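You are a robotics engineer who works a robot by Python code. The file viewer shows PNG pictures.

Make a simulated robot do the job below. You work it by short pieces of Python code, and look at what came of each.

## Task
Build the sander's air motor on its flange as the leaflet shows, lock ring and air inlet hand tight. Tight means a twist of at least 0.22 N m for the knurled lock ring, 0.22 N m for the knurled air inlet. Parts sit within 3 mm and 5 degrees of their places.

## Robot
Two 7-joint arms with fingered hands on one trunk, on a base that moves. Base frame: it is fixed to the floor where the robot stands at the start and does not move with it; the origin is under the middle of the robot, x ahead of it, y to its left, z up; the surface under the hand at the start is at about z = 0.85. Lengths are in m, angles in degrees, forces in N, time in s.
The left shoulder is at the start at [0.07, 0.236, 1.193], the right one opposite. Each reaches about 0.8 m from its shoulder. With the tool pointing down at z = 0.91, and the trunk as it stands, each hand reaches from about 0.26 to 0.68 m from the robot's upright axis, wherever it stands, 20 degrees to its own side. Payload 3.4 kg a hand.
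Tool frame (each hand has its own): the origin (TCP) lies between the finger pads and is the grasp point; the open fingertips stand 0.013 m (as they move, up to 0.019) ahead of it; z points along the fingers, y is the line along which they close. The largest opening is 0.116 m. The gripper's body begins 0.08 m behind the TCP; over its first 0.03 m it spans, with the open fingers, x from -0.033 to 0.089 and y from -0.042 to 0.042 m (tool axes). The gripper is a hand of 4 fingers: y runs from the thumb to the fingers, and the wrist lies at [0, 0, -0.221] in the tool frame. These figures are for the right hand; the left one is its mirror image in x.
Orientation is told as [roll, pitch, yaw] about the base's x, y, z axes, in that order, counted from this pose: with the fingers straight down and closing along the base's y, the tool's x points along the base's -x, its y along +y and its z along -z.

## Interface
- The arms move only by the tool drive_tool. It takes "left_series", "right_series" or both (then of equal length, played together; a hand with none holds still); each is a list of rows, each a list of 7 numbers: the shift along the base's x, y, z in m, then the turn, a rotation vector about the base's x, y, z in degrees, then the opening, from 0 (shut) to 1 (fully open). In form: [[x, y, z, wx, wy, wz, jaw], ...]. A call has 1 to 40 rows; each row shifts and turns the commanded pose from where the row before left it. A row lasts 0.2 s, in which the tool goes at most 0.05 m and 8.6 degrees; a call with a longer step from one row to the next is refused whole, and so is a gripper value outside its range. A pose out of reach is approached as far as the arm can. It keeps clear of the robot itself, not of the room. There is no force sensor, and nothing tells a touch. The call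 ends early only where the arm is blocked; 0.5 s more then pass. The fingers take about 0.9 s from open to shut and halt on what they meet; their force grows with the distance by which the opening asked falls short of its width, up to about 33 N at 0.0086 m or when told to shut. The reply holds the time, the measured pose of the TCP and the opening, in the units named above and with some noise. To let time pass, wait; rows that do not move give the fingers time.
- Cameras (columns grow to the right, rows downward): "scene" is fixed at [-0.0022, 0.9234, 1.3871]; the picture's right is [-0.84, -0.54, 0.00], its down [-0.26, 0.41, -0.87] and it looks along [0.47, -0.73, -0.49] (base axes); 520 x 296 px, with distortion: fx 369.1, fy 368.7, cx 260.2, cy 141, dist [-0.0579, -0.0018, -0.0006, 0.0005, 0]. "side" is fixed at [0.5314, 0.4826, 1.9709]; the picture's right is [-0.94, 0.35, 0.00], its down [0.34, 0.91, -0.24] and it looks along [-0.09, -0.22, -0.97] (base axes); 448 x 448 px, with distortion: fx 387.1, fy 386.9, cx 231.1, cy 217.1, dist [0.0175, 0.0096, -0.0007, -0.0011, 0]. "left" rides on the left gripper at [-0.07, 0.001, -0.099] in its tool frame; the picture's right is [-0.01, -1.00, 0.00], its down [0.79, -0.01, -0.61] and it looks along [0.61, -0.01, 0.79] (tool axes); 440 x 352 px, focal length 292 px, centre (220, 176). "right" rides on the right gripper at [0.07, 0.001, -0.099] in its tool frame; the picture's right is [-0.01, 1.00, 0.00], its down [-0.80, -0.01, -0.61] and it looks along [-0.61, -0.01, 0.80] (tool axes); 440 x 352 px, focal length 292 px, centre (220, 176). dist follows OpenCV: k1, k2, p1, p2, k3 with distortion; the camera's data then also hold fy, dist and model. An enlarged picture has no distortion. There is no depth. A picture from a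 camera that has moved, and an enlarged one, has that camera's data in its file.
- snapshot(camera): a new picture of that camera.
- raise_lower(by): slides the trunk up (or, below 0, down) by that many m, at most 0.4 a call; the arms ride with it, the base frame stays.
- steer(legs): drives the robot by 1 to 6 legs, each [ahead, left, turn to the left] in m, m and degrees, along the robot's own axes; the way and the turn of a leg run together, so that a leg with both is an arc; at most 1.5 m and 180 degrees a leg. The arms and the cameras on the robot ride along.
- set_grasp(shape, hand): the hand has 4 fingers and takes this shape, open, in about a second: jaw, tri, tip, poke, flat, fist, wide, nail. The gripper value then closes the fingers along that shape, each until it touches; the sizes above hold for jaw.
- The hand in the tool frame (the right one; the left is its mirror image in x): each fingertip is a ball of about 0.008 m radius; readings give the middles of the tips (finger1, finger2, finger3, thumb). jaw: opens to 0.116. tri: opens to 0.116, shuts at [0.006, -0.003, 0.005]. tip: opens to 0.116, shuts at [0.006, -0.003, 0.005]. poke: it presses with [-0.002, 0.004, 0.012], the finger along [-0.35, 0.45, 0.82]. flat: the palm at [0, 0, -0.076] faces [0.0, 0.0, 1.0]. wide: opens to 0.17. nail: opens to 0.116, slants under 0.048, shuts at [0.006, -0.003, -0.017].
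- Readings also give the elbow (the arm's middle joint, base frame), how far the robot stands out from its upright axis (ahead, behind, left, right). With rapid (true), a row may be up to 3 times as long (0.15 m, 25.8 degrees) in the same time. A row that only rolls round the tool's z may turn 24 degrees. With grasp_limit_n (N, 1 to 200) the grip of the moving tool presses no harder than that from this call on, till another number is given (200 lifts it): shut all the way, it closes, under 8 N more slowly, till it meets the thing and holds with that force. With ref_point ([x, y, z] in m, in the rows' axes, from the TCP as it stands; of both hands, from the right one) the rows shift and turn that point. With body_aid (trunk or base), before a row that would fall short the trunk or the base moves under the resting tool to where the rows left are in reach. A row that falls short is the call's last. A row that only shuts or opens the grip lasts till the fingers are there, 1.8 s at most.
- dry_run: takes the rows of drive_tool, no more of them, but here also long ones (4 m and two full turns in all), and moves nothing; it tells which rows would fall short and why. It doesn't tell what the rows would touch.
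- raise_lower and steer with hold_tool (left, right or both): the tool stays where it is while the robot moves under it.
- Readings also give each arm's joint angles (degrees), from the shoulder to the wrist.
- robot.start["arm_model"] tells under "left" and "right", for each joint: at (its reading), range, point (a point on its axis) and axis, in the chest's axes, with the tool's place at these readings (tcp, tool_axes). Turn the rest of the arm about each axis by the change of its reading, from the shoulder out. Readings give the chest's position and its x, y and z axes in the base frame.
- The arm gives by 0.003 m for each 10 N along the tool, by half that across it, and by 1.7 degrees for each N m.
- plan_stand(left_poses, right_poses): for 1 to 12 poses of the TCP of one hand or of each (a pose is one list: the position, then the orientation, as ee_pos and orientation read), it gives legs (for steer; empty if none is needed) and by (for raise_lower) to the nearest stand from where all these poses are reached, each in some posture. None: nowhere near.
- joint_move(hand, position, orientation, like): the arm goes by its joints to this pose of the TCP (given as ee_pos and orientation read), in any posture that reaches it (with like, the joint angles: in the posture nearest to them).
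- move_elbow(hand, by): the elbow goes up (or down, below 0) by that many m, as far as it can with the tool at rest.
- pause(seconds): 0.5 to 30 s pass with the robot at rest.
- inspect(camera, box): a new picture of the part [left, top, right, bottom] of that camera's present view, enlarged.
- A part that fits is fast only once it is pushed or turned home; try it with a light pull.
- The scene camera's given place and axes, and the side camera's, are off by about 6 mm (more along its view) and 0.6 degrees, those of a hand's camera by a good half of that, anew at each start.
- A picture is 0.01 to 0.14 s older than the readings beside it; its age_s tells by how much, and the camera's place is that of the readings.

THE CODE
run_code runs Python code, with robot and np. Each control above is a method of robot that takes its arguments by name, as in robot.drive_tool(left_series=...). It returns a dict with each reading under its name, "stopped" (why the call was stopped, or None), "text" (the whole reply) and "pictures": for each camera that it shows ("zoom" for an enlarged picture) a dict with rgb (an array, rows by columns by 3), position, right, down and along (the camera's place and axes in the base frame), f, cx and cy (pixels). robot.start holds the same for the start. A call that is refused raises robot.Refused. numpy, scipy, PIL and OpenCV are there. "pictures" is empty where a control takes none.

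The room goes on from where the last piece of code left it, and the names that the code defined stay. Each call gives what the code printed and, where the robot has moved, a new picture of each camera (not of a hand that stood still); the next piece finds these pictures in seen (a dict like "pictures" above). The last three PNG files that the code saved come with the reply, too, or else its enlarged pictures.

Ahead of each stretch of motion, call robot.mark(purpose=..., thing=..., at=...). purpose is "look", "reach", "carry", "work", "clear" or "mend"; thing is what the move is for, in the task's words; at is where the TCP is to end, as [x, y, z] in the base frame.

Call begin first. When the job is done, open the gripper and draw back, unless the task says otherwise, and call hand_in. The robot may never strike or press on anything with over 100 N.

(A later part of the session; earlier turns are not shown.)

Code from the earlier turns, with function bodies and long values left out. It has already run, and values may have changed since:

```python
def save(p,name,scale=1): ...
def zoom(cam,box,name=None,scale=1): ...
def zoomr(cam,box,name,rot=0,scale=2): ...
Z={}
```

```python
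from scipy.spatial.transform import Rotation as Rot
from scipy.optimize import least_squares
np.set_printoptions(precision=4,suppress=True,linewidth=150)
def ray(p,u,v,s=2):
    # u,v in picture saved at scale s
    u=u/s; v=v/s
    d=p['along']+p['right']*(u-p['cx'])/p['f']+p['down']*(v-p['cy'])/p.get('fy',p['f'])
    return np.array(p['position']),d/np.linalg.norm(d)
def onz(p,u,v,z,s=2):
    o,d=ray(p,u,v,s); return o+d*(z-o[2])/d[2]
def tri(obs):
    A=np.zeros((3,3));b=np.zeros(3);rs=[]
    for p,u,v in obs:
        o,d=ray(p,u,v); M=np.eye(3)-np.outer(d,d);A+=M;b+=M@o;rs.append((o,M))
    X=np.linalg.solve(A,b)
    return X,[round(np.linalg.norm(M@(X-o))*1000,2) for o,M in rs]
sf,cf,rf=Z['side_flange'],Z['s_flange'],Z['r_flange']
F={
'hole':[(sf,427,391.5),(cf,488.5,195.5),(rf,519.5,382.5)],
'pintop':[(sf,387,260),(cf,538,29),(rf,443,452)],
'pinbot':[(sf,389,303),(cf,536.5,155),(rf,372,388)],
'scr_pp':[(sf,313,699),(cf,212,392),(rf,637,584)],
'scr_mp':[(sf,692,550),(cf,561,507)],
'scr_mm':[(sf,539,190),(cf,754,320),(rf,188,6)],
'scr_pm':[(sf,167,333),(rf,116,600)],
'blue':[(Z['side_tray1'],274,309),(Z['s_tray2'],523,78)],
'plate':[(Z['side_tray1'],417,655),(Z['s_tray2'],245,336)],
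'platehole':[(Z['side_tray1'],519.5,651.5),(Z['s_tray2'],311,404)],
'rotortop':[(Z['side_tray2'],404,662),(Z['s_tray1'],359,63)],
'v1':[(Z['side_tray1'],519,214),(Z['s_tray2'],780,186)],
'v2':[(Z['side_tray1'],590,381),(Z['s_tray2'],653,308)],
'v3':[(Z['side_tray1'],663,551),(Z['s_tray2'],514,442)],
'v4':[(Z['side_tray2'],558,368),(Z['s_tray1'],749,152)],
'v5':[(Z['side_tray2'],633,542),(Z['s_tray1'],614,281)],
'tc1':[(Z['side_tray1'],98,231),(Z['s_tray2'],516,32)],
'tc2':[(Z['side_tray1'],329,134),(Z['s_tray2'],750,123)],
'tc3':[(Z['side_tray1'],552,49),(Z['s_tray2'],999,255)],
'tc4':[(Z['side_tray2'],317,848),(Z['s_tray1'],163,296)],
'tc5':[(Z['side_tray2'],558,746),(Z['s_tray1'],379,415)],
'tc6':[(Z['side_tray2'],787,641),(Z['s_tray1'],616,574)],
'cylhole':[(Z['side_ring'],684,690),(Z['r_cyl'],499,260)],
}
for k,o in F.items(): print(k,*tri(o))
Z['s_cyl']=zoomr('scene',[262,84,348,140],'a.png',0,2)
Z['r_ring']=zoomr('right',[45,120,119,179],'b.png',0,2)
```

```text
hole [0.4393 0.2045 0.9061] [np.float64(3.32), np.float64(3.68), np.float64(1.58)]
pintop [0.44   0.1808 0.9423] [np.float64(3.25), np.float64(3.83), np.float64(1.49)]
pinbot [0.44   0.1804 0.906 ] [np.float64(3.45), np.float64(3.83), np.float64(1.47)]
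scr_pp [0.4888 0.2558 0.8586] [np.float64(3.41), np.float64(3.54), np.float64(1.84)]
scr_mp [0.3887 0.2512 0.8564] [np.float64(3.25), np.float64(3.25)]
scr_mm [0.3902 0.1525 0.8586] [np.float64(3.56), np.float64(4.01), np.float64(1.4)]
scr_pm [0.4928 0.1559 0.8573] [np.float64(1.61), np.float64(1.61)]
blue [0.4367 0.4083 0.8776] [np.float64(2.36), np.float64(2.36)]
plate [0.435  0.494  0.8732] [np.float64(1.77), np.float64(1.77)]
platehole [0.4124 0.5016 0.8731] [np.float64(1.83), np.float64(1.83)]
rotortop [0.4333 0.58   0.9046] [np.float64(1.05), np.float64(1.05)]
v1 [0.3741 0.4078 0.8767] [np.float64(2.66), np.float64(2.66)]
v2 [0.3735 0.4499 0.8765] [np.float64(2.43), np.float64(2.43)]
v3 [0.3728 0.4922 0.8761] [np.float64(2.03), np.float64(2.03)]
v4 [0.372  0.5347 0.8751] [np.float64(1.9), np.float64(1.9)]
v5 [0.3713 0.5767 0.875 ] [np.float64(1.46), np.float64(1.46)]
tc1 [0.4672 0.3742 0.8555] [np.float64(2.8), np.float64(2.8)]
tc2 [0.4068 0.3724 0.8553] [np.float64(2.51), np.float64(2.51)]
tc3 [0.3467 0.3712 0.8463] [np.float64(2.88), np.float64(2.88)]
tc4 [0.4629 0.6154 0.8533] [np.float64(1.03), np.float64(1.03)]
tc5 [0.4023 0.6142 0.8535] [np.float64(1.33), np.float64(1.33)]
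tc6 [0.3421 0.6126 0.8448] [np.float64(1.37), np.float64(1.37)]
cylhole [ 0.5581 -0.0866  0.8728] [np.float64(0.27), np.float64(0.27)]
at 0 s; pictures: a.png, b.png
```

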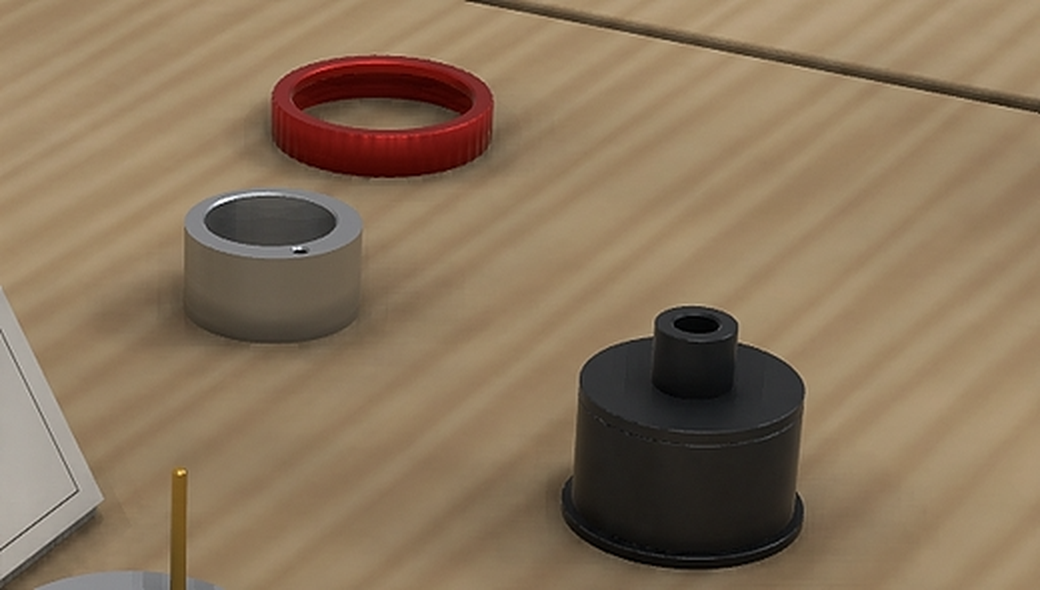

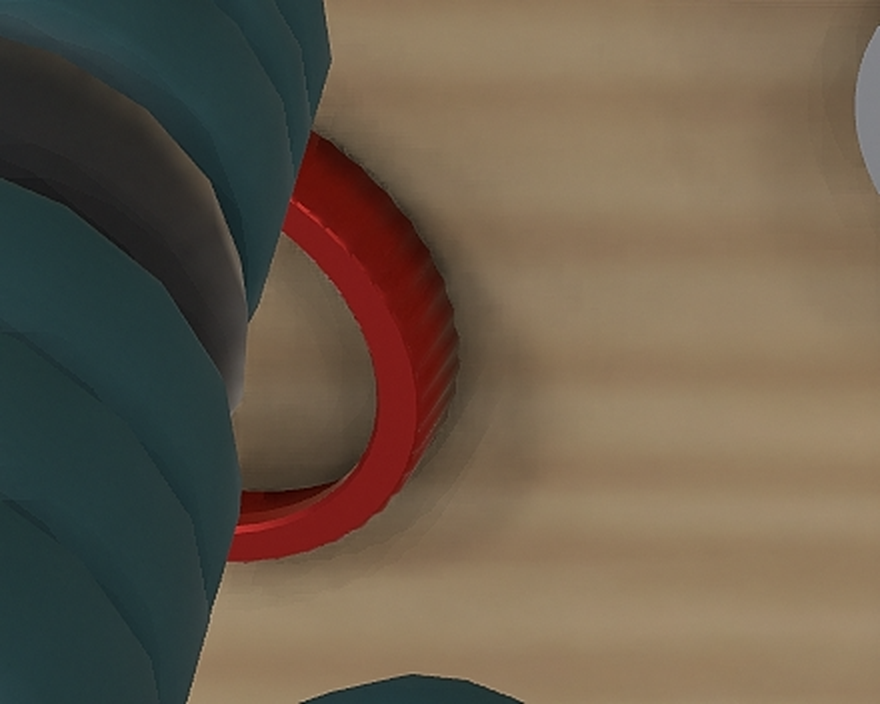

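```python
L=[]
for i in range(6):
    r=robot.snapshot(camera='left'); p=r['pictures']['left']
    print(p['position'],p['along'],p['right'], r.get('left_ee_pos'), r.get('left_orientation'), r.get('time'))
print(r.keys()); print(r['text'])
print('muf',onz(Z['side_muf'],384,426,0.865),'ring',onz(Z['side_ring'],293,254,0.86),'cyl',onz(Z['side_ring'],597,664,0.873),'hous',onz(Z['side_hous'],432,397,0.888))
Z['s_rh']=zoomr('scene',[245,0,340,80],'a.png',0,2)
Z['side_lh']=zoomr('side',[275,175,365,265],'b.png',0,2)
Z['l_f']=zoomr('left',[0,90,160,218],'c.png',0,2)
```

```text
[0.3735 0.3655 1.3084] [-0.6059 -0.0066 -0.7955] [ 0.0089 -1.      0.0016] None None None
[0.3735 0.3655 1.3084] [-0.6059 -0.0066 -0.7955] [ 0.0089 -1.      0.0016] None None None
[0.3735 0.3655 1.3084] [-0.6059 -0.0066 -0.7955] [ 0.0089 -1.      0.0016] None None None
[0.3735 0.3655 1.3084] [-0.6059 -0.0066 -0.7955] [ 0.0089 -1.      0.0016] None None None
[0.3735 0.3655 1.3084] [-0.6059 -0.0066 -0.7955] [ 0.0089 -1.      0.0016] None None None
[0.3735 0.3655 1.3084] [-0.6059 -0.0066 -0.7955] [ 0.0089 -1.      0.0016] None None None
dict_keys(['stopped', 'text', 'taken', 'pictures'])
taken
muf [0.8253 0.1694 0.865 ] ring [ 0.6165 -0.2497  0.86  ] cyl [ 0.5766 -0.101   0.873 ] hous [ 0.4001 -0.0355  0.888 ]
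at 0 s; pictures: a.png, b.png, c.png
```

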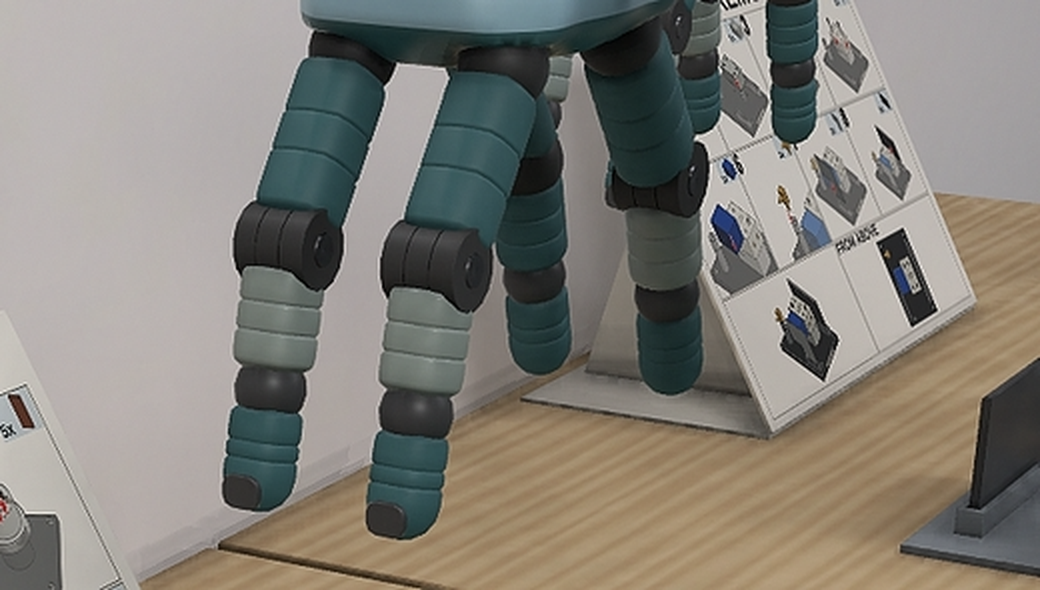

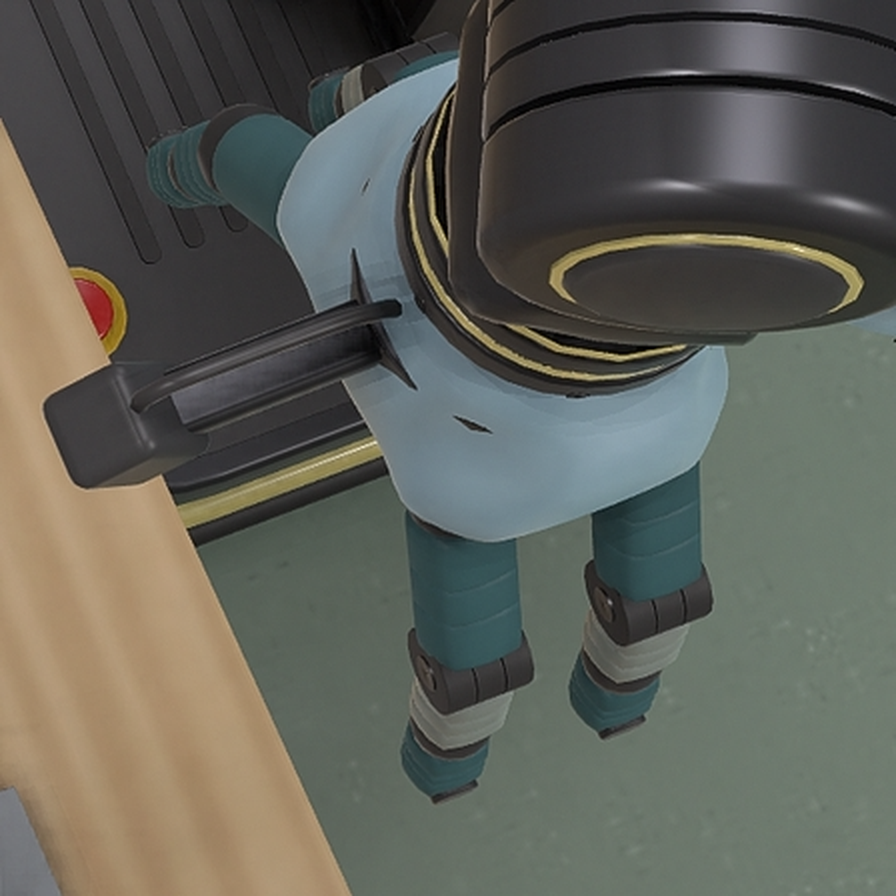

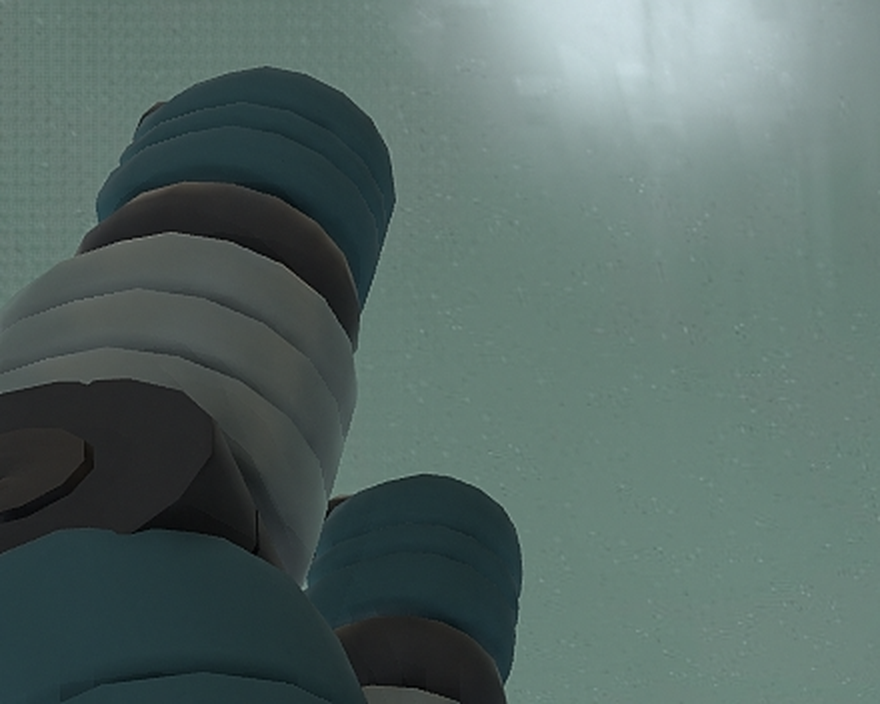

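```python
Z['side_leaf']=zoomr('side',[40,140,250,350],'a.png',0,2)
Z['s_leaf']=zoomr('scene',[95,35,275,210],'b.png',0,2)
Z['r_leaf']=zoomr('right',[0,0,440,352],'c.png',0,2)
```

```text
at 0 s; pictures: a.png, b.png, c.png
```

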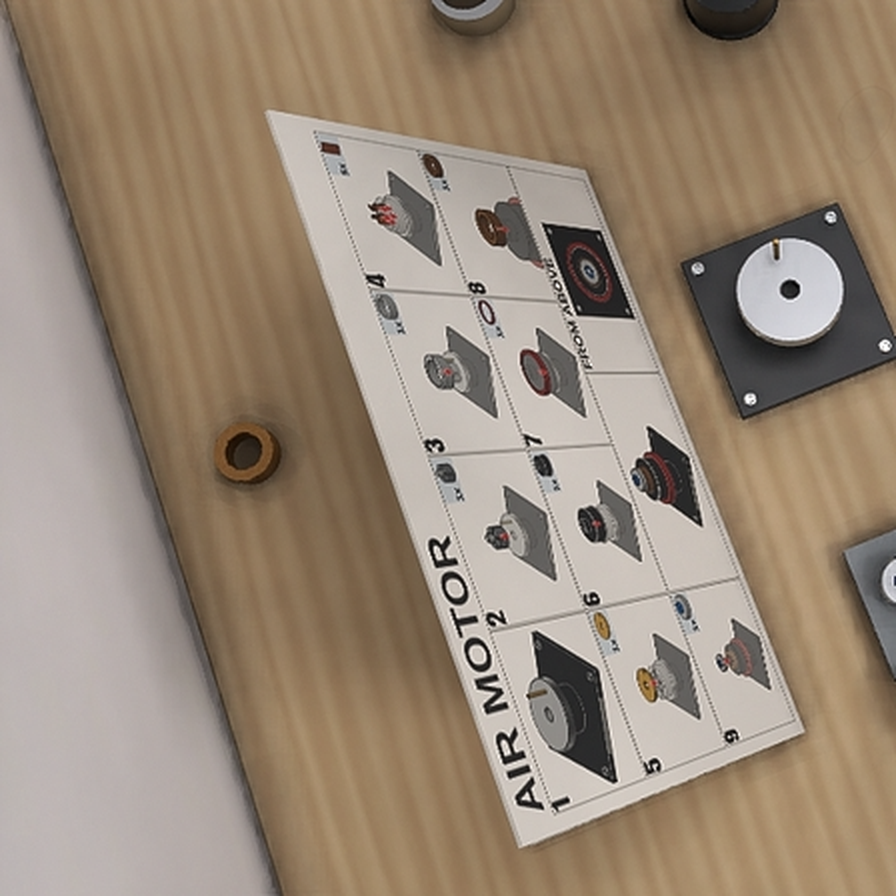

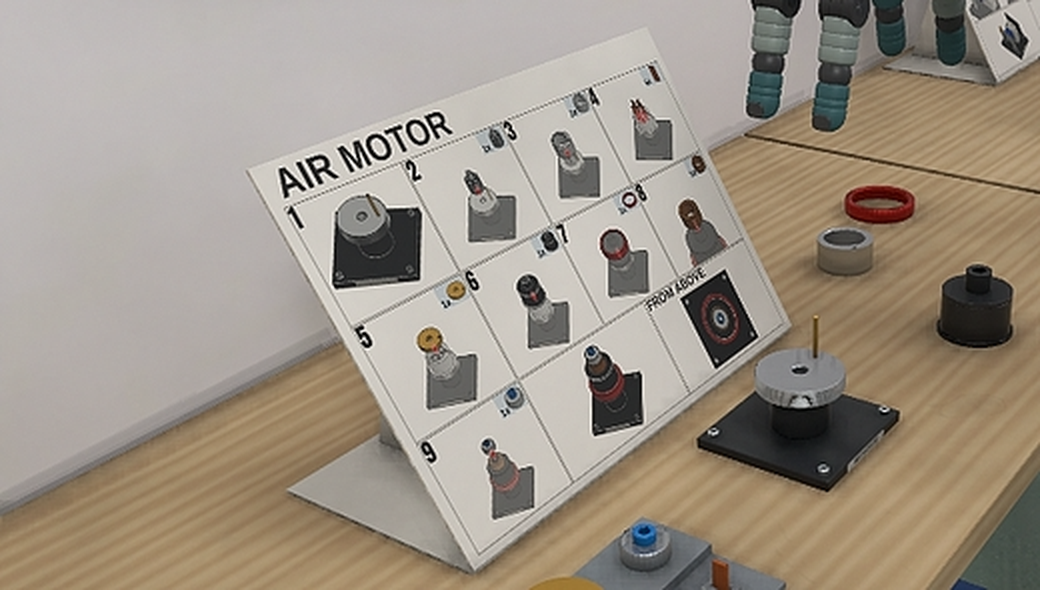

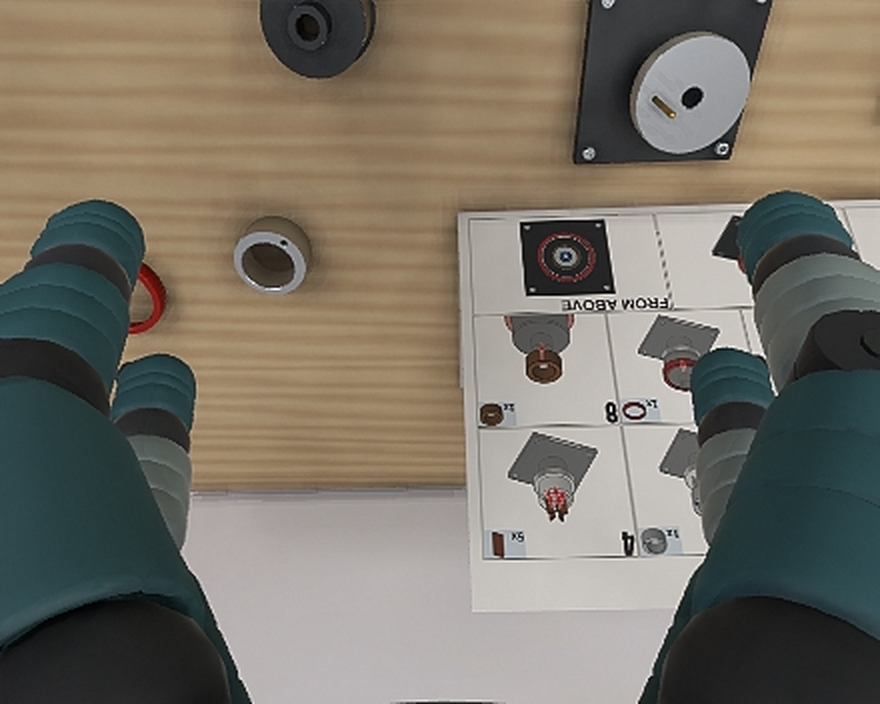

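```python
lib = r'''
import numpy as np, cv2, pickle
from PIL import Image, ImageDraw
from scipy.spatial.transform import Rotation as Rot
from scipy.optimize import least_squares
from scipy.ndimage import map_coordinates, gaussian_filter
CAL={k:np.zeros(6) for k in ('scene','side','left','right')}
def camRT(p,cal=None):
    c=(CAL if cal is None else cal)[p['cam']]
    R=np.array([p['right'],p['down'],p['along']]).T
    U,_,Vt=np.linalg.svd(R); R=U@Vt
    o=np.array(p['position'])+R@c[:3]
    R=R@Rot.from_rotvec(c[3:]).as_matrix()
    d=p.get('dpose')
    if d is not None:
        o=o+d[:3]; R=Rot.from_rotvec(d[3:]).as_matrix()@R
    return R,o
def proj(p,X,cal=None):
    R,o=camRT(p,cal); Y=(np.asarray(X)-o)@R
    return np.stack([p['cx']+p['f']*Y[...,0]/Y[...,2],p['cy']+p.get('fy',p['f'])*Y[...,1]/Y[...,2]],-1)
def rays(p,uv,cal=None):
    R,o=camRT(p,cal); uv=np.asarray(uv,float)
    d=np.stack([(uv[...,0]-p['cx'])/p['f'],(uv[...,1]-p['cy'])/p.get('fy',p['f']),np.ones(uv.shape[:-1])],-1)@R.T
    return o,d/np.linalg.norm(d,axis=-1,keepdims=True)
def onz(p,u,v,z,s=2):
    o,d=rays(p,[u/s,v/s]); return o+d*(z-o[2])/d[2]
def tri(obs,s=2):
    A=np.zeros((3,3));b=np.zeros(3);rs=[]
    for p,u,v in obs:
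        o,d=rays(p,[u/s,v/s]); M=np.eye(3)-np.outer(d,d);A+=M;b+=M@o;rs.append((o,M))
    X=np.linalg.solve(A,b)
    return X,[round(float(np.linalg.norm(M@(X-o))*1000),2) for o,M in rs]
'''
exec(lib)
for k,p in Z.items():
    p['cam']={'side':'side','s':'scene','r':'right','l':'left'}[k.split('_')[0]]
def zoom(cam,box,name=None,scale=2):
    p=dict(robot.inspect(camera=cam,box=[int(round(b)) for b in box])['pictures']['zoom']); p['cam']=cam
    if name: save(p,name,scale)
    return p
F['cylhole'].append((Z['s_cyl'],299,249))
F['houstop']=[(Z['s_cyl'],696,323),(Z['r_hous'],400,165)]
F['leaf_tr']=[(Z['side_leaf'],266,110),(Z['s_leaf'],647,27),(Z['r_leaf'],471,611)]
F['leaf_tl']=[(Z['side_leaf'],520,848),(Z['s_leaf'],247,169)]
F['leaf_br']=[(Z['side_leaf'],586,170),(Z['s_leaf'],791,325),(Z['r_leaf'],459,213)]
F['leaf_bl']=[(Z['side_leaf'],804,731),(Z['s_leaf'],474,570)]
# right hand fingertips (ball middles) in the scene zoom, and in own camera
names=list(F); cams=['scene','side','right']
X0=np.array([tri(F[k])[0] for k in names])
rt=np.array([0.4090,0.0436,1.2088])
tipsR={'a':rt+[0.019,0.066,-0.005],'b':rt+[-0.019,0.066,-0.005],'c':rt+[0.019,-0.066,-0.005],'d':rt+[-0.019,-0.066,-0.005]}
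for k,t in tipsR.items(): print(k,proj(Z['s_rh'],t)*2,proj(Z['side_hous'],t)*2,proj(Z['r_leaf'],t)*2)
tipobs=[(Z['s_rh'],'a',259,479),(Z['s_rh'],'b',405,506),(Z['s_rh'],'c',539,345),(Z['s_rh'],'d',670,364),(Z['side_hous'],'a',467,365),(Z['side_hous'],'b',659,297)]
def res(x):
    cal={k:np.zeros(6) for k in CAL}
    for i,c in enumerate(cams): cal[c]=x[6*i:6*i+6]
    X=dict(zip(names,x[18:].reshape(-1,3))); r=[]
    for k in names:
        for p,u,v in F[k]: r+=list((proj(p,X[k],cal)*2-[u,v])/(1.5 if k[0]!='v' else 3))
    for p,k,u,v in tipobs: r+=list((proj(p,tipsR[k],cal)*2-[u,v])/6)
    for c in cams:
        s=1 if c!='right' else .55
        r+=list(cal[c][:3]/(np.array([.004,.004,.008])*s))+list(cal[c][3:]/(np.radians(.45)*s))
    def same(ks,ax,s=.0002):
        v=np.array([X[k][ax] for k in ks]); return list((v-v.mean())/s)
    r+=same(['scr_pp','scr_mp','scr_mm','scr_pm'],2)+same(['tc1','tc2','tc4','tc5'],2)+same(['tc3','tc6'],2)+same(['v1','v2','v3','v4','v5'],2)+same(['hole','pinbot'],2)+same(['leaf_tr','leaf_tl'],2)+same(['leaf_br','leaf_bl'],2)+same(['pintop','pinbot'],0)+same(['pintop','pinbot'],1)
    return np.array(r)
s=least_squares(res,np.r_[np.zeros(18),X0.ravel()],x_scale=1e-3)
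print(s.cost,len(s.fun))
for i,c in enumerate(cams): CAL[c]=s.x[6*i:6*i+6].copy(); print(c,CAL[c][:3]*1000,np.degrees(CAL[c][3:]))
P=dict(zip(names,s.x[18:].reshape(-1,3)))
for k in names: print(k,P[k],tri(F[k])[1])
print('muf',onz(Z['side_muf'],384,426,0.87),'ring',onz(Z['side_ring'],293,254,0.865),'cyl',onz(Z['side_ring'],597,664,P['cylhole'][2]),'wall',onz(Z['side_muf'],120,450,0.85))
```

```text
a [517.137  172.1921] [474.6181 349.9305] [724.7113 382.2925]
b [619.9766 185.1574] [670.9959 282.0931] [780.7414 233.1766]
c [687.4295 110.2447] [ 231.9488 -253.6572] [162.3429 385.2865]
d [783.1294 120.7668] [ 422.5288 -316.9368] [104.8864 237.8755]
2583.899447080304 183
scene [ 17.1307 -43.0089 -15.9687] [ 1.502  -0.4258  2.3113]
side [-22.7003   1.1666 -34.8352] [1.2348 2.4489 0.8402]
right [ 10.1415  18.587  -63.3967] [-0.9695  0.2775  1.1257]
hole [0.4193 0.2131 0.9922] [1.28, 1.1, 0.36]
pintop [0.4196 0.19   1.0259] [2.53, 2.31, 0.56]
pinbot [0.4196 0.19   0.9921] [1.37, 1.18, 0.31]
scr_pp [0.4677 0.262  0.9485] [0.15, 0.52, 0.63]
scr_mp [0.371  0.2618 0.9479] [0.44, 0.44]
scr_mm [0.3719 0.1645 0.9478] [1.21, 0.54, 0.93]
scr_pm [0.4676 0.1656 0.9482] [0.36, 0.36]
blue [0.4202 0.4095 0.9671] [0.48, 0.48]
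plate [0.4203 0.4912 0.9626] [0.1, 0.1]
platehole [0.3987 0.499  0.9616] [0.19, 0.19]
rotortop [0.4209 0.5727 0.9904] [0.55, 0.55]
v1 [0.3601 0.4099 0.9631] [0.49, 0.49]
v2 [0.3602 0.4502 0.9631] [0.52, 0.52]
v3 [0.3603 0.4909 0.963 ] [0.37, 0.37]
v4 [0.3602 0.5317 0.963 ] [0.45, 0.45]
v5 [0.3602 0.5719 0.963 ] [0.25, 0.25]
tc1 [0.4491 0.3762 0.9459] [0.14, 0.14]
tc2 [0.3907 0.3762 0.9455] [0.34, 0.34]
tc3 [0.3329 0.3764 0.935 ] [0.69, 0.69]
tc4 [0.4492 0.6065 0.9452] [0.97, 0.97]
tc5 [0.3905 0.6072 0.9449] [0.37, 0.37]
tc6 [0.3325 0.6073 0.9346] [0.47, 0.47]
cylhole [ 0.5228 -0.0622  0.9706] [0.95, 0.81, 0.56]
houstop [ 0.375  -0.0171  0.9941] [1.14, 1.14]
leaf_tr [0.6619 0.0708 1.1916] [9.24, 8.97, 3.85]
leaf_tl [0.6653 0.4704 1.1918] [3.58, 3.58]
leaf_br [0.5129 0.0714 0.9446] [1.09, 1.02, 1.13]
leaf_bl [0.5138 0.472  0.9445] [1.18, 1.18]
muf [0.7982 0.1506 0.87  ] ring [ 0.5757 -0.2785  0.865 ] cyl [ 0.5404 -0.0751  0.9706] wall [0.8647 0.1265 0.85  ]
at 0 s; pictures: none, as the robot has not moved
```

```python
for c in CAL: CAL[c]=np.zeros(6)
lt=np.array([0.3037,0.3653,1.2094])
for k,o in zip('efgh',[[0.019,0.066,-0.005],[-0.019,0.066,-0.005],[0.019,-0.066,-0.005],[-0.019,-0.066,-0.005]]):
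    tipsR[k]=lt+o; print(k,proj(Z['s_rh'],tipsR[k])*2,proj(Z['side_lh'],tipsR[k])*2)
tipobs=[(Z['s_rh'],'e',259,479),(Z['s_rh'],'f',405,506),(Z['s_rh'],'g',539,345),(Z['s_rh'],'h',670,364),(Z['side_hous'],'a',467,365),(Z['side_hous'],'b',659,297),
 (Z['s_rh'],'c',697,111),(Z['s_rh'],'d',793,121),(Z['side_lh'],'e',443,758),(Z['side_lh'],'f',612,695)]
s=least_squares(res,np.r_[np.zeros(18),X0.ravel()],x_scale=1e-3,loss='soft_l1',f_scale=2)
print(s.cost,len(s.fun))
for i,c in enumerate(cams): CAL[c]=s.x[6*i:6*i+6].copy(); print(c,CAL[c][:3]*1000,np.degrees(CAL[c][3:]))
P=dict(zip(names,s.x[18:].reshape(-1,3)))
for k in names: print(k,P[k],tri(F[k])[1])
for p,k,u,v in tipobs: print(k,proj(p,tipsR[k])*2-[u,v])
print('muf',onz(Z['side_muf'],384,426,0.87),'ring',onz(Z['side_ring'],293,254,0.865),'cyl',onz(Z['side_ring'],597,664,P['cylhole'][2]),'wall',onz(Z['side_muf'],120,450,0.85))
```

```text
e [250.4177 468.1594] [445.7308 747.4663]
f [395.3516 496.5181] [618.2873 681.3529]
g [527.1936 339.947 ] [189.0756 160.6862]
h [658.8122 360.912 ] [356.3076  99.3613]
9.902932736313822 191
scene [ 0.2496 -2.4291  9.8181] [ 0.1354 -0.2535  0.2662]
side [-1.2689 -3.0296 -0.7392] [-0.0283  0.182   0.0496]
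right [-0.197  -0.3436  1.2832] [-0.1373  0.0123  0.2832]
hole [0.44   0.2046 0.9111] [0.05, 0.05, 0.06]
pintop [0.4406 0.1809 0.9469] [0.03, 0.19, 0.18]
pinbot [0.4406 0.1808 0.911 ] [0.12, 0.09, 0.05]
scr_pp [0.4892 0.2555 0.8644] [0.19, 0.03, 0.19]
scr_mp [0.3893 0.2534 0.8645] [0.01, 0.01]
scr_mm [0.3914 0.1533 0.8644] [0.2, 0.07, 0.16]
scr_pm [0.4909 0.1554 0.8644] [0.17, 0.17]
blue [0.4363 0.4091 0.8866] [0.08, 0.08]
plate [0.4344 0.494  0.8828] [0.06, 0.06]
platehole [0.412  0.5016 0.8828] [0.03, 0.03]
rotortop [0.4325 0.5789 0.9139] [0.18, 0.18]
v1 [0.3743 0.4087 0.8856] [0.15, 0.15]
v2 [0.3736 0.4504 0.8856] [0.14, 0.14]
v3 [0.3729 0.4923 0.8856] [0.02, 0.02]
v4 [0.3718 0.5345 0.8855] [0.09, 0.09]
v5 [0.3711 0.576  0.8855] [0.08, 0.08]
tc1 [0.4666 0.3752 0.8645] [0.39, 0.39]
tc2 [0.4068 0.3737 0.8645] [0.1, 0.1]
tc3 [0.3473 0.3729 0.856 ] [0.01, 0.01]
tc4 [0.4617 0.614  0.8644] [0.06, 0.06]
tc5 [0.4018 0.6129 0.8645] [0.07, 0.07]
tc6 [0.3423 0.6115 0.8561] [0.12, 0.12]
cylhole [ 0.5545 -0.0836  0.8812] [0.17, 0.04, 0.19]
houstop [ 0.3971 -0.0355  0.9128] [0.09, 0.09]
leaf_tr [0.6917 0.0589 1.1149] [0.43, 0.59, 0.27]
leaf_tl [0.6838 0.4784 1.1149] [0.23, 0.23]
leaf_br [0.5406 0.0572 0.8572] [0.29, 0.22, 0.11]
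leaf_bl [0.5326 0.475  0.8571] [0.14, 0.14]
e [-1.003  -2.4859]
f [ 0.4321 -1.438 ]
g [-0.7351 -0.2159]
h [2.0323 1.2568]
a [-0.8446  0.2147]
b [3.3221 0.3226]
c [1.2929 1.1521]
d [2.1556 1.1269]
e [-4.414   1.2958]
f [-1.3751 -1.9512]
muf [0.8209 0.1689 0.87  ] ring [ 0.6124 -0.2481  0.865 ] cyl [ 0.5728 -0.0984  0.8812] wall [0.8882 0.146  0.85  ]
at 0 s; pictures: none, as the robot has not moved
```

```python
def leafpt(a,b):  # a: 0..1 left->right, b: 0..1 top->bottom
    tl,tr,bl,br=P['leaf_tl'],P['leaf_tr'],P['leaf_bl'],P['leaf_br']
    a=np.asarray(a)[...,None];b=np.asarray(b)[...,None]
    return (tl*(1-a)+tr*a)*(1-b)+(bl*(1-a)+br*a)*b
def full(cam):
    p=dict(robot.snapshot(camera=cam)['pictures'][cam]); p['cam']=cam; return p
def zoom_at(cam,X,name=None,mag=6,scale=2,fp=None):
    fp=fp or full(cam); H,W=fp['rgb'].shape[:2]
    uv=proj(fp,np.asarray(X,float)); w=W/mag;h=H/mag
    l=np.clip(uv[0]-w/2,0,W-w);t=np.clip(uv[1]-h/2,0,H-h)
    return zoom(cam,[l,t,l+w,t+h],name,scale)
def sample(p,X):
    uv=proj(p,X).astype(np.float32)-0.5
    return cv2.remap(np.asarray(p['rgb']).astype(np.uint8),uv[...,0],uv[...,1],cv2.INTER_CUBIC)
def rect(cam,a0,a1,b0,b1,n=600):
    p=zoom_at(cam,leafpt((a0+a1)/2,(b0+b1)/2))
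    A,B=np.meshgrid(np.linspace(a0,a1,n),np.linspace(b0,b1,int(n*(b1-b0)*0.297/((a1-a0)*0.42))))
    return sample(p,leafpt(A,B))
ims=[rect('scene',0.31,0.45,0.17,0.37),rect('side',0.31,0.45,0.17,0.37)]
Image.fromarray(np.hstack(ims)).save('a.png')
ims=[rect('scene',0.55,0.69,0.17,0.37),rect('side',0.55,0.69,0.17,0.37)]
Image.fromarray(np.hstack(ims)).save('b.png')
ims=[rect('right',0.79,0.93,0.17,0.37),rect('scene',0.07,0.21,0.45,0.65)]
Image.fromarray(np.hstack(ims)).save('c.png')
```

```text
at 0 s; pictures: a.png, b.png, c.png
```

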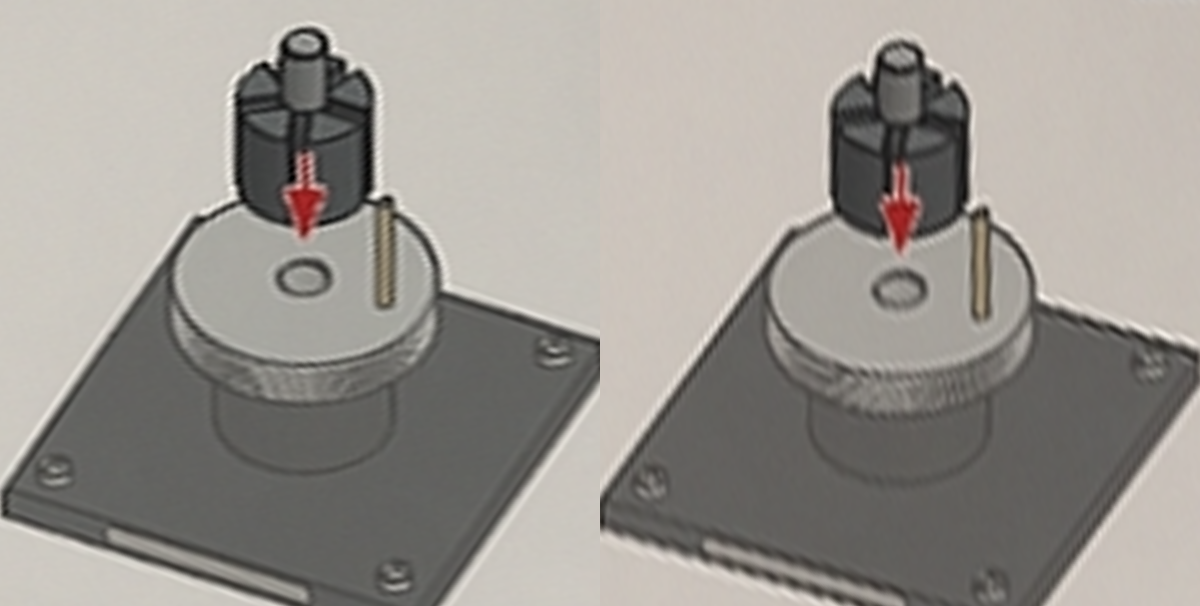

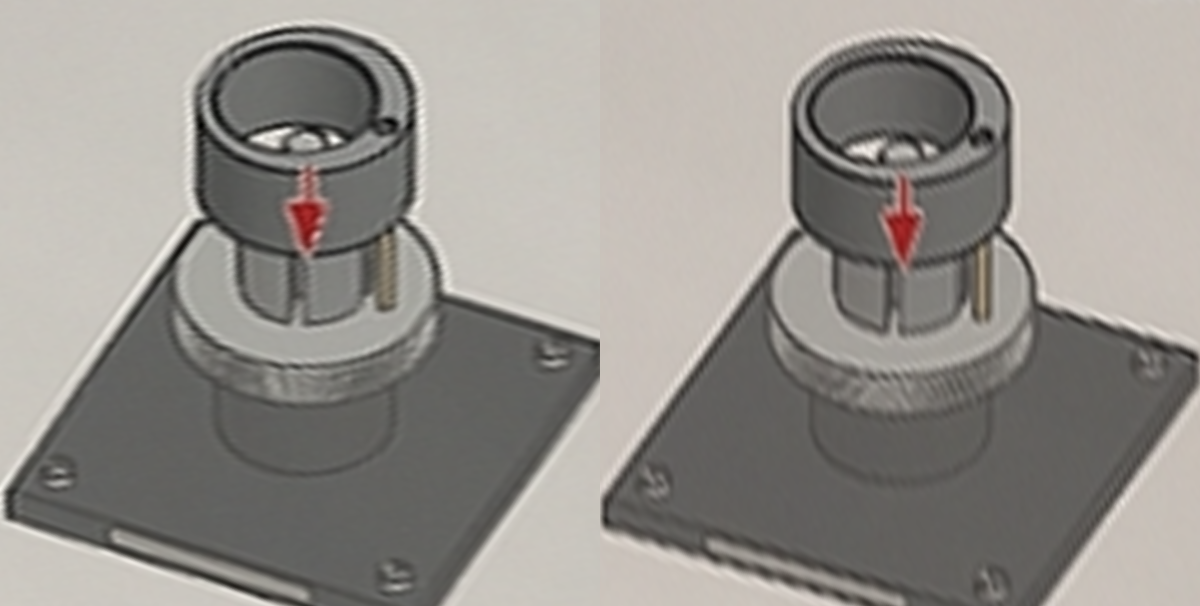

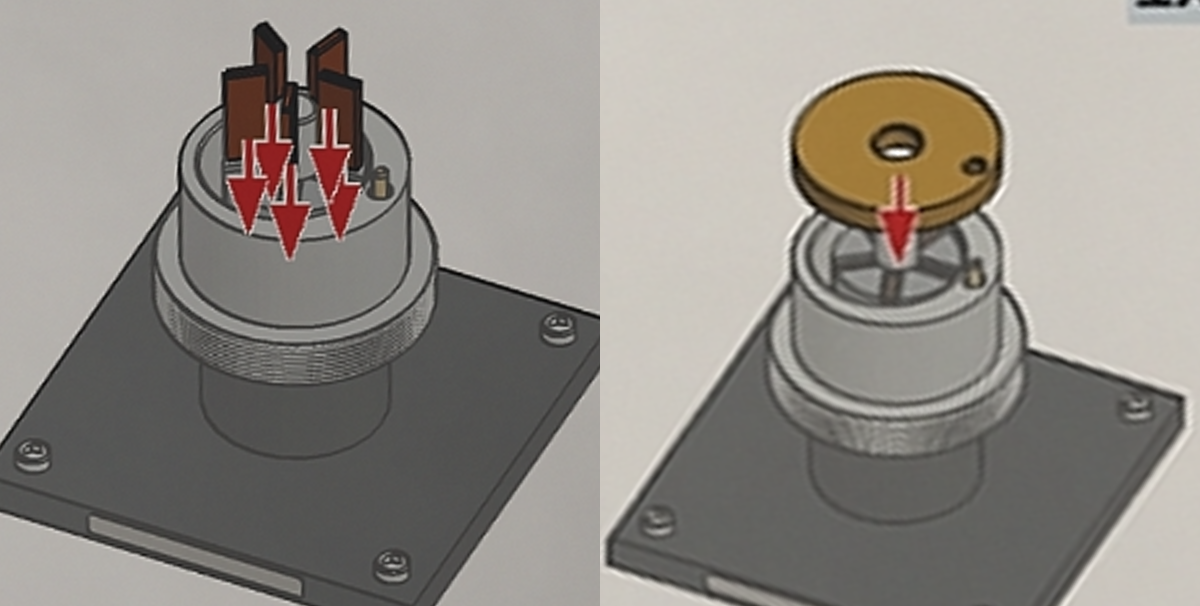

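```python
lib2=r'''
R0=np.diag([-1.,1,-1])
def Rof(o): return Rot.from_euler('xyz',o,degrees=True).as_matrix()@R0
def oof(R): return Rot.from_matrix(R@R0).as_euler('xyz',degrees=True)
def asR(o):
    o=np.asarray(o,float)
    if o.ndim==0: return Rof([0,0,float(o)])
    return Rof(o) if o.ndim==1 else o
def plan(hand,wps,vmax=0.04,wmax=8.0,n=None,blend=0.03,vend=None,start=None):
    """wps: list of (pos, ori or None, jaw or None); smooth path through rounded corners"""
    c=start or CMD[hand]
    Ps=[c['p']];Rs=[c['R']];Js=[c['j']]
    for p,o,j in wps:
        Ps.append(Ps[-1] if p is None else np.asarray(p,float)); Rs.append(Rs[-1] if o is None else asR(o)); Js.append(Js[-1] if j is None else j)
    # dense polyline in (pos, accumulated rotvec, jaw)
    Q=[np.r_[Ps[0],0,0,0,Js[0]]]
    for i in range(1,len(Ps)):
        w=Rot.from_matrix(Rs[i]@Rs[i-1].T).as_rotvec()
        Q.append(np.r_[Ps[i],Q[-1][3:6]+w,Js[i]])
    Q=np.array(Q)
    def cost(d): return np.maximum(np.maximum(np.linalg.norm(d[...,:3],axis=-1)/vmax,np.degrees(np.linalg.norm(d[...,3:6],axis=-1))/wmax),np.abs(d[...,6])/0.25)
    pts=[Q[0]]
    for i in range(1,len(Q)-1):
        a=Q[i-1]-Q[i];b=Q[i+1]-Q[i]
        fa=min(0.5,blend/max(np.linalg.norm(a[:3]),1e-6));fb=min(0.5,blend/max(np.linalg.norm(b[:3]),1e-6))
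        for t in np.linspace(0,1,15): pts.append(Q[i]+fa*a*(1-t)**2+fb*b*t**2)
    pts.append(Q[-1]); pts=np.array(pts)
    s=np.r_[0,np.cumsum(cost(np.diff(pts,axis=0))+1e-9)]
    N=max(1,int(np.ceil(s[-1]+min(2,s[-1]*0.6)))) if n is None else n
    k=np.arange(N)+0.5; ramp=min(2.0,N/2); v=np.minimum(1,np.minimum(k,N-k)/ramp); u=np.cumsum(v)/v.sum()*s[-1]
    q=np.array([np.interp(u,s,pts[:,i]) for i in range(7)]).T
    d=np.diff(np.vstack([Q[0],q]),axis=0)
    rows=[];R=Rs[0]
    W=d[:,3:6].copy()
    # spread any non-commuting remainder
    for it in range(3):
        R=Rs[0]
        for w in W: R=Rot.from_rotvec(w).as_matrix()@R
        e=Rot.from_matrix(Rs[-1]@R.T).as_rotvec(); wt=np.linalg.norm(W,axis=1)+1e-12; W=W+np.outer(wt/wt.sum(),e)
    for i in range(N): rows.append([*map(float,d[i,:3]),*map(float,np.degrees(W[i])),float(np.clip(q[i,6],0,1))])
    return rows
def after(c,rows):
    c=dict(c)
    for r in rows:
        c['p']=c['p']+np.array(r[:3]); c['R']=Rot.from_rotvec(np.radians(r[3:6])).as_matrix()@c['R']; c['j']=r[6]
    return c
LOG=[]
def drive(left=None,right=None,quiet=False,**kw):
    global LAST
    a={}
    if left is not None and right is not None:
        n=max(len(left),len(right))
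        left=left+[[0,0,0,0,0,0,left[-1][6]]]*(n-len(left)); right=right+[[0,0,0,0,0,0,right[-1][6]]]*(n-len(right))
    if left is not None: a['left_series']=left
    if right is not None: a['right_series']=right
    r=robot.drive_tool(**a,**kw); LAST=r
    for h,rows in (('left',left),('right',right)):
        if rows is None: continue
        CMD[h]=after(CMD[h],rows)
        LOG.append((h,dict(CMD[h]),{k:v for k,v in r.items() if k!='pictures'},{k:v for k,v in r['pictures'].get(h,{}).items() if k!='rgb'}))
        if not quiet: report(h,r)
    if r['stopped']: print('STOPPED',r['stopped']); print(r['text'])
    return r
def report(h,r):
    print(h,'t',r['time'],'cmd',CMD[h]['p'],oof(CMD[h]['R']).round(2),round(CMD[h]['j'],3),'| read',r[h+'_ee_pos'],r[h+'_orientation'],'gap',r[h+'_finger_gap'],'q',r[h+'_joint angles'])
'''
exec(lib2)
CMD={'left':dict(p=np.array([0.3037,0.3653,1.2094]),R=Rof([0,0,0]),j=1.0),'right':dict(p=np.array([0.4090,0.0436,1.2088]),R=Rof([0,0,0]),j=1.0)}
rl=plan('left',[([0.4325,0.579,1.02],0,0.55),([0.4325,0.579,0.95],0,0.5)],blend=0.05)
rr=plan('right',[([0.5728,-0.0984,1.0],-38,0.8),([0.5728,-0.0984,0.93],-38,0.8)],blend=0.05)
print(len(rl),len(rr))
n=max(len(rl),len(rr))
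rl=plan('left',[([0.4325,0.579,1.02],0,0.55),([0.4325,0.579,0.95],0,0.5)],blend=0.05,n=n)
rr=plan('right',[([0.5728,-0.0984,1.0],-38,0.8),([0.5728,-0.0984,0.93],-38,0.8)],blend=0.05,n=n)
print(np.array(rl))
print(robot.dry_run(left_series=rl+[[0,0,-0.066,0,0,0,.5],[0,0,0.11,0,0,0,.5],[0.0075,-0.3745,0,0,0,0,.5],[0,0,-0.06,0,0,0,.5]],right_series=rr+[[0,0,0,0,0,0,.8]]*4)['text'])
print(robot.dry_run(right_series=rr+[[0,0,-0.06,0,0,0,.5],[0,0,0.13,0,0,0,.5],[-0.133,0.303,0,0,0,130,.5],[0,0,-0.07,0,0,0,.5]],left_series=rl+[[0,0,0,0,0,0,.8]]*4)['text'])
```

```text
12 12
[[ 0.0039  0.0064 -0.0057  0.      0.      0.      0.9864]
 [ 0.0116  0.0193 -0.0171  0.      0.      0.      0.9458]
 [ 0.0155  0.0258 -0.0228  0.      0.      0.      0.8915]
 [ 0.0155  0.0258 -0.0228  0.      0.      0.      0.8373]
 [ 0.0155  0.0258 -0.0228  0.      0.      0.      0.7831]
 [ 0.0155  0.0258 -0.0228  0.      0.      0.      0.7288]
 [ 0.0155  0.0258 -0.0228  0.      0.      0.      0.6746]
 [ 0.0155  0.0257 -0.0228  0.      0.      0.      0.6204]
 [ 0.0136  0.0226 -0.0268  0.      0.      0.      0.5679]
 [ 0.0064  0.0107 -0.0351  0.      0.      0.      0.5271]
 [ 0.0001  0.0001 -0.0283  0.      0.      0.      0.5067]
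 [ 0.      0.     -0.0094  0.      0.      0.      0.5   ]]
every row is in reach
left fingertips at the last pose, as now bent (base frame): [[0.457, 0.27, 0.929], [0.419, 0.27, 0.929], [0.42, 0.138, 0.929], [0.458, 0.138, 0.929]]
right fingertips at the last pose, as now bent (base frame): [[0.598, -0.036, 0.925], [0.628, -0.059, 0.925], [0.547, -0.163, 0.925], [0.517, -0.14, 0.925]]
right hand would fall short: row 15, 16 (row 15: joint 2 at its end (1 is at the shoulder); short by 0.039 m and 15.0 degrees; no clear posture reaches the last pose from here; it does with the base 0.1 m ahead and 0.0 to the left; it does with the tool turned by [15.0, 1.0, 0.0] degrees about the base axes; with body_aid the robot looks for a place from which the rows are in reach)
left fingertips at the last pose, as now bent (base frame): [[0.45, 0.644, 0.945], [0.412, 0.644, 0.945], [0.412, 0.512, 0.945], [0.45, 0.512, 0.945]]
right fingertips at the last pose, as now bent (base frame): [[0.374, 0.182, 0.925], [0.373, 0.22, 0.925], [0.505, 0.225, 0.925], [0.506, 0.187, 0.925]]
at 0 s; pictures: scene, side
```

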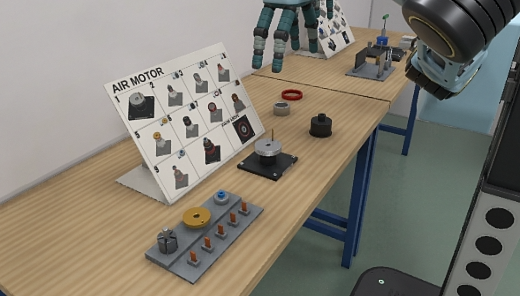

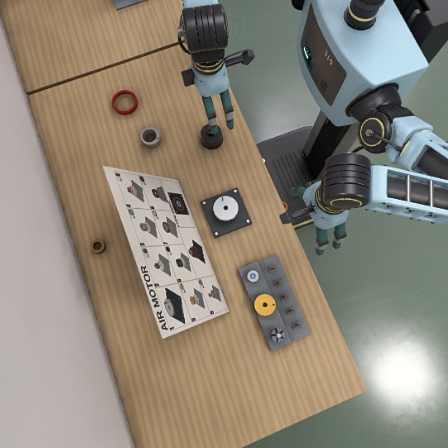

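```python
Z['s_rob']=zoom('scene',[260,80,520,296],'a.png')
Z['l_rob']=zoom('left',[220,0,440,220],'b.png')
Z['side_rob']=zoom('side',[200,0,448,260],'c.png')
lp=[[0.4325,0.579,0.885,0,0,0],[0.374,0.409,0.885,0,0,0],[0.371,0.576,0.885,0,0,0],[0.44,0.205,0.93,0,0,0],[0.44,0.205,0.97,0,0,140],[0.44,0.205,1.02,0,0,0]]
rp=[[0.573,-0.098,0.87,0,0,-38],[0.397,-0.035,0.88,0,0,0],[0.612,-0.248,0.865,0,0,0],[0.44,0.205,0.91,0,0,92],[0.44,0.205,1.02,0,0,92]]
r=robot.plan_stand(left_poses=lp,right_poses=rp); print(r['text'])
r=robot.plan_stand(left_poses=[[0.821,0.169,0.868,0,0,0],[0.821,0.169,1.15,0,0,0]]); print(r['text'])
r=robot.plan_stand(right_poses=[[0.821,0.169,0.868,0,0,0],[0.821,0.169,1.0,0,0,0]]); print(r['text'])
```

```text
legs: [[0.15, 0.075, 0.0]]
by: 0.1
legs: [[0.225, 0.0, 0.0], [0.0, 0.0, -30.0]]
by: 0.0
legs: [[0.3, 0.375, 0.0]]
by: 0.0
at 0 s; pictures: scene, side, a.png, b.png, c.png
```

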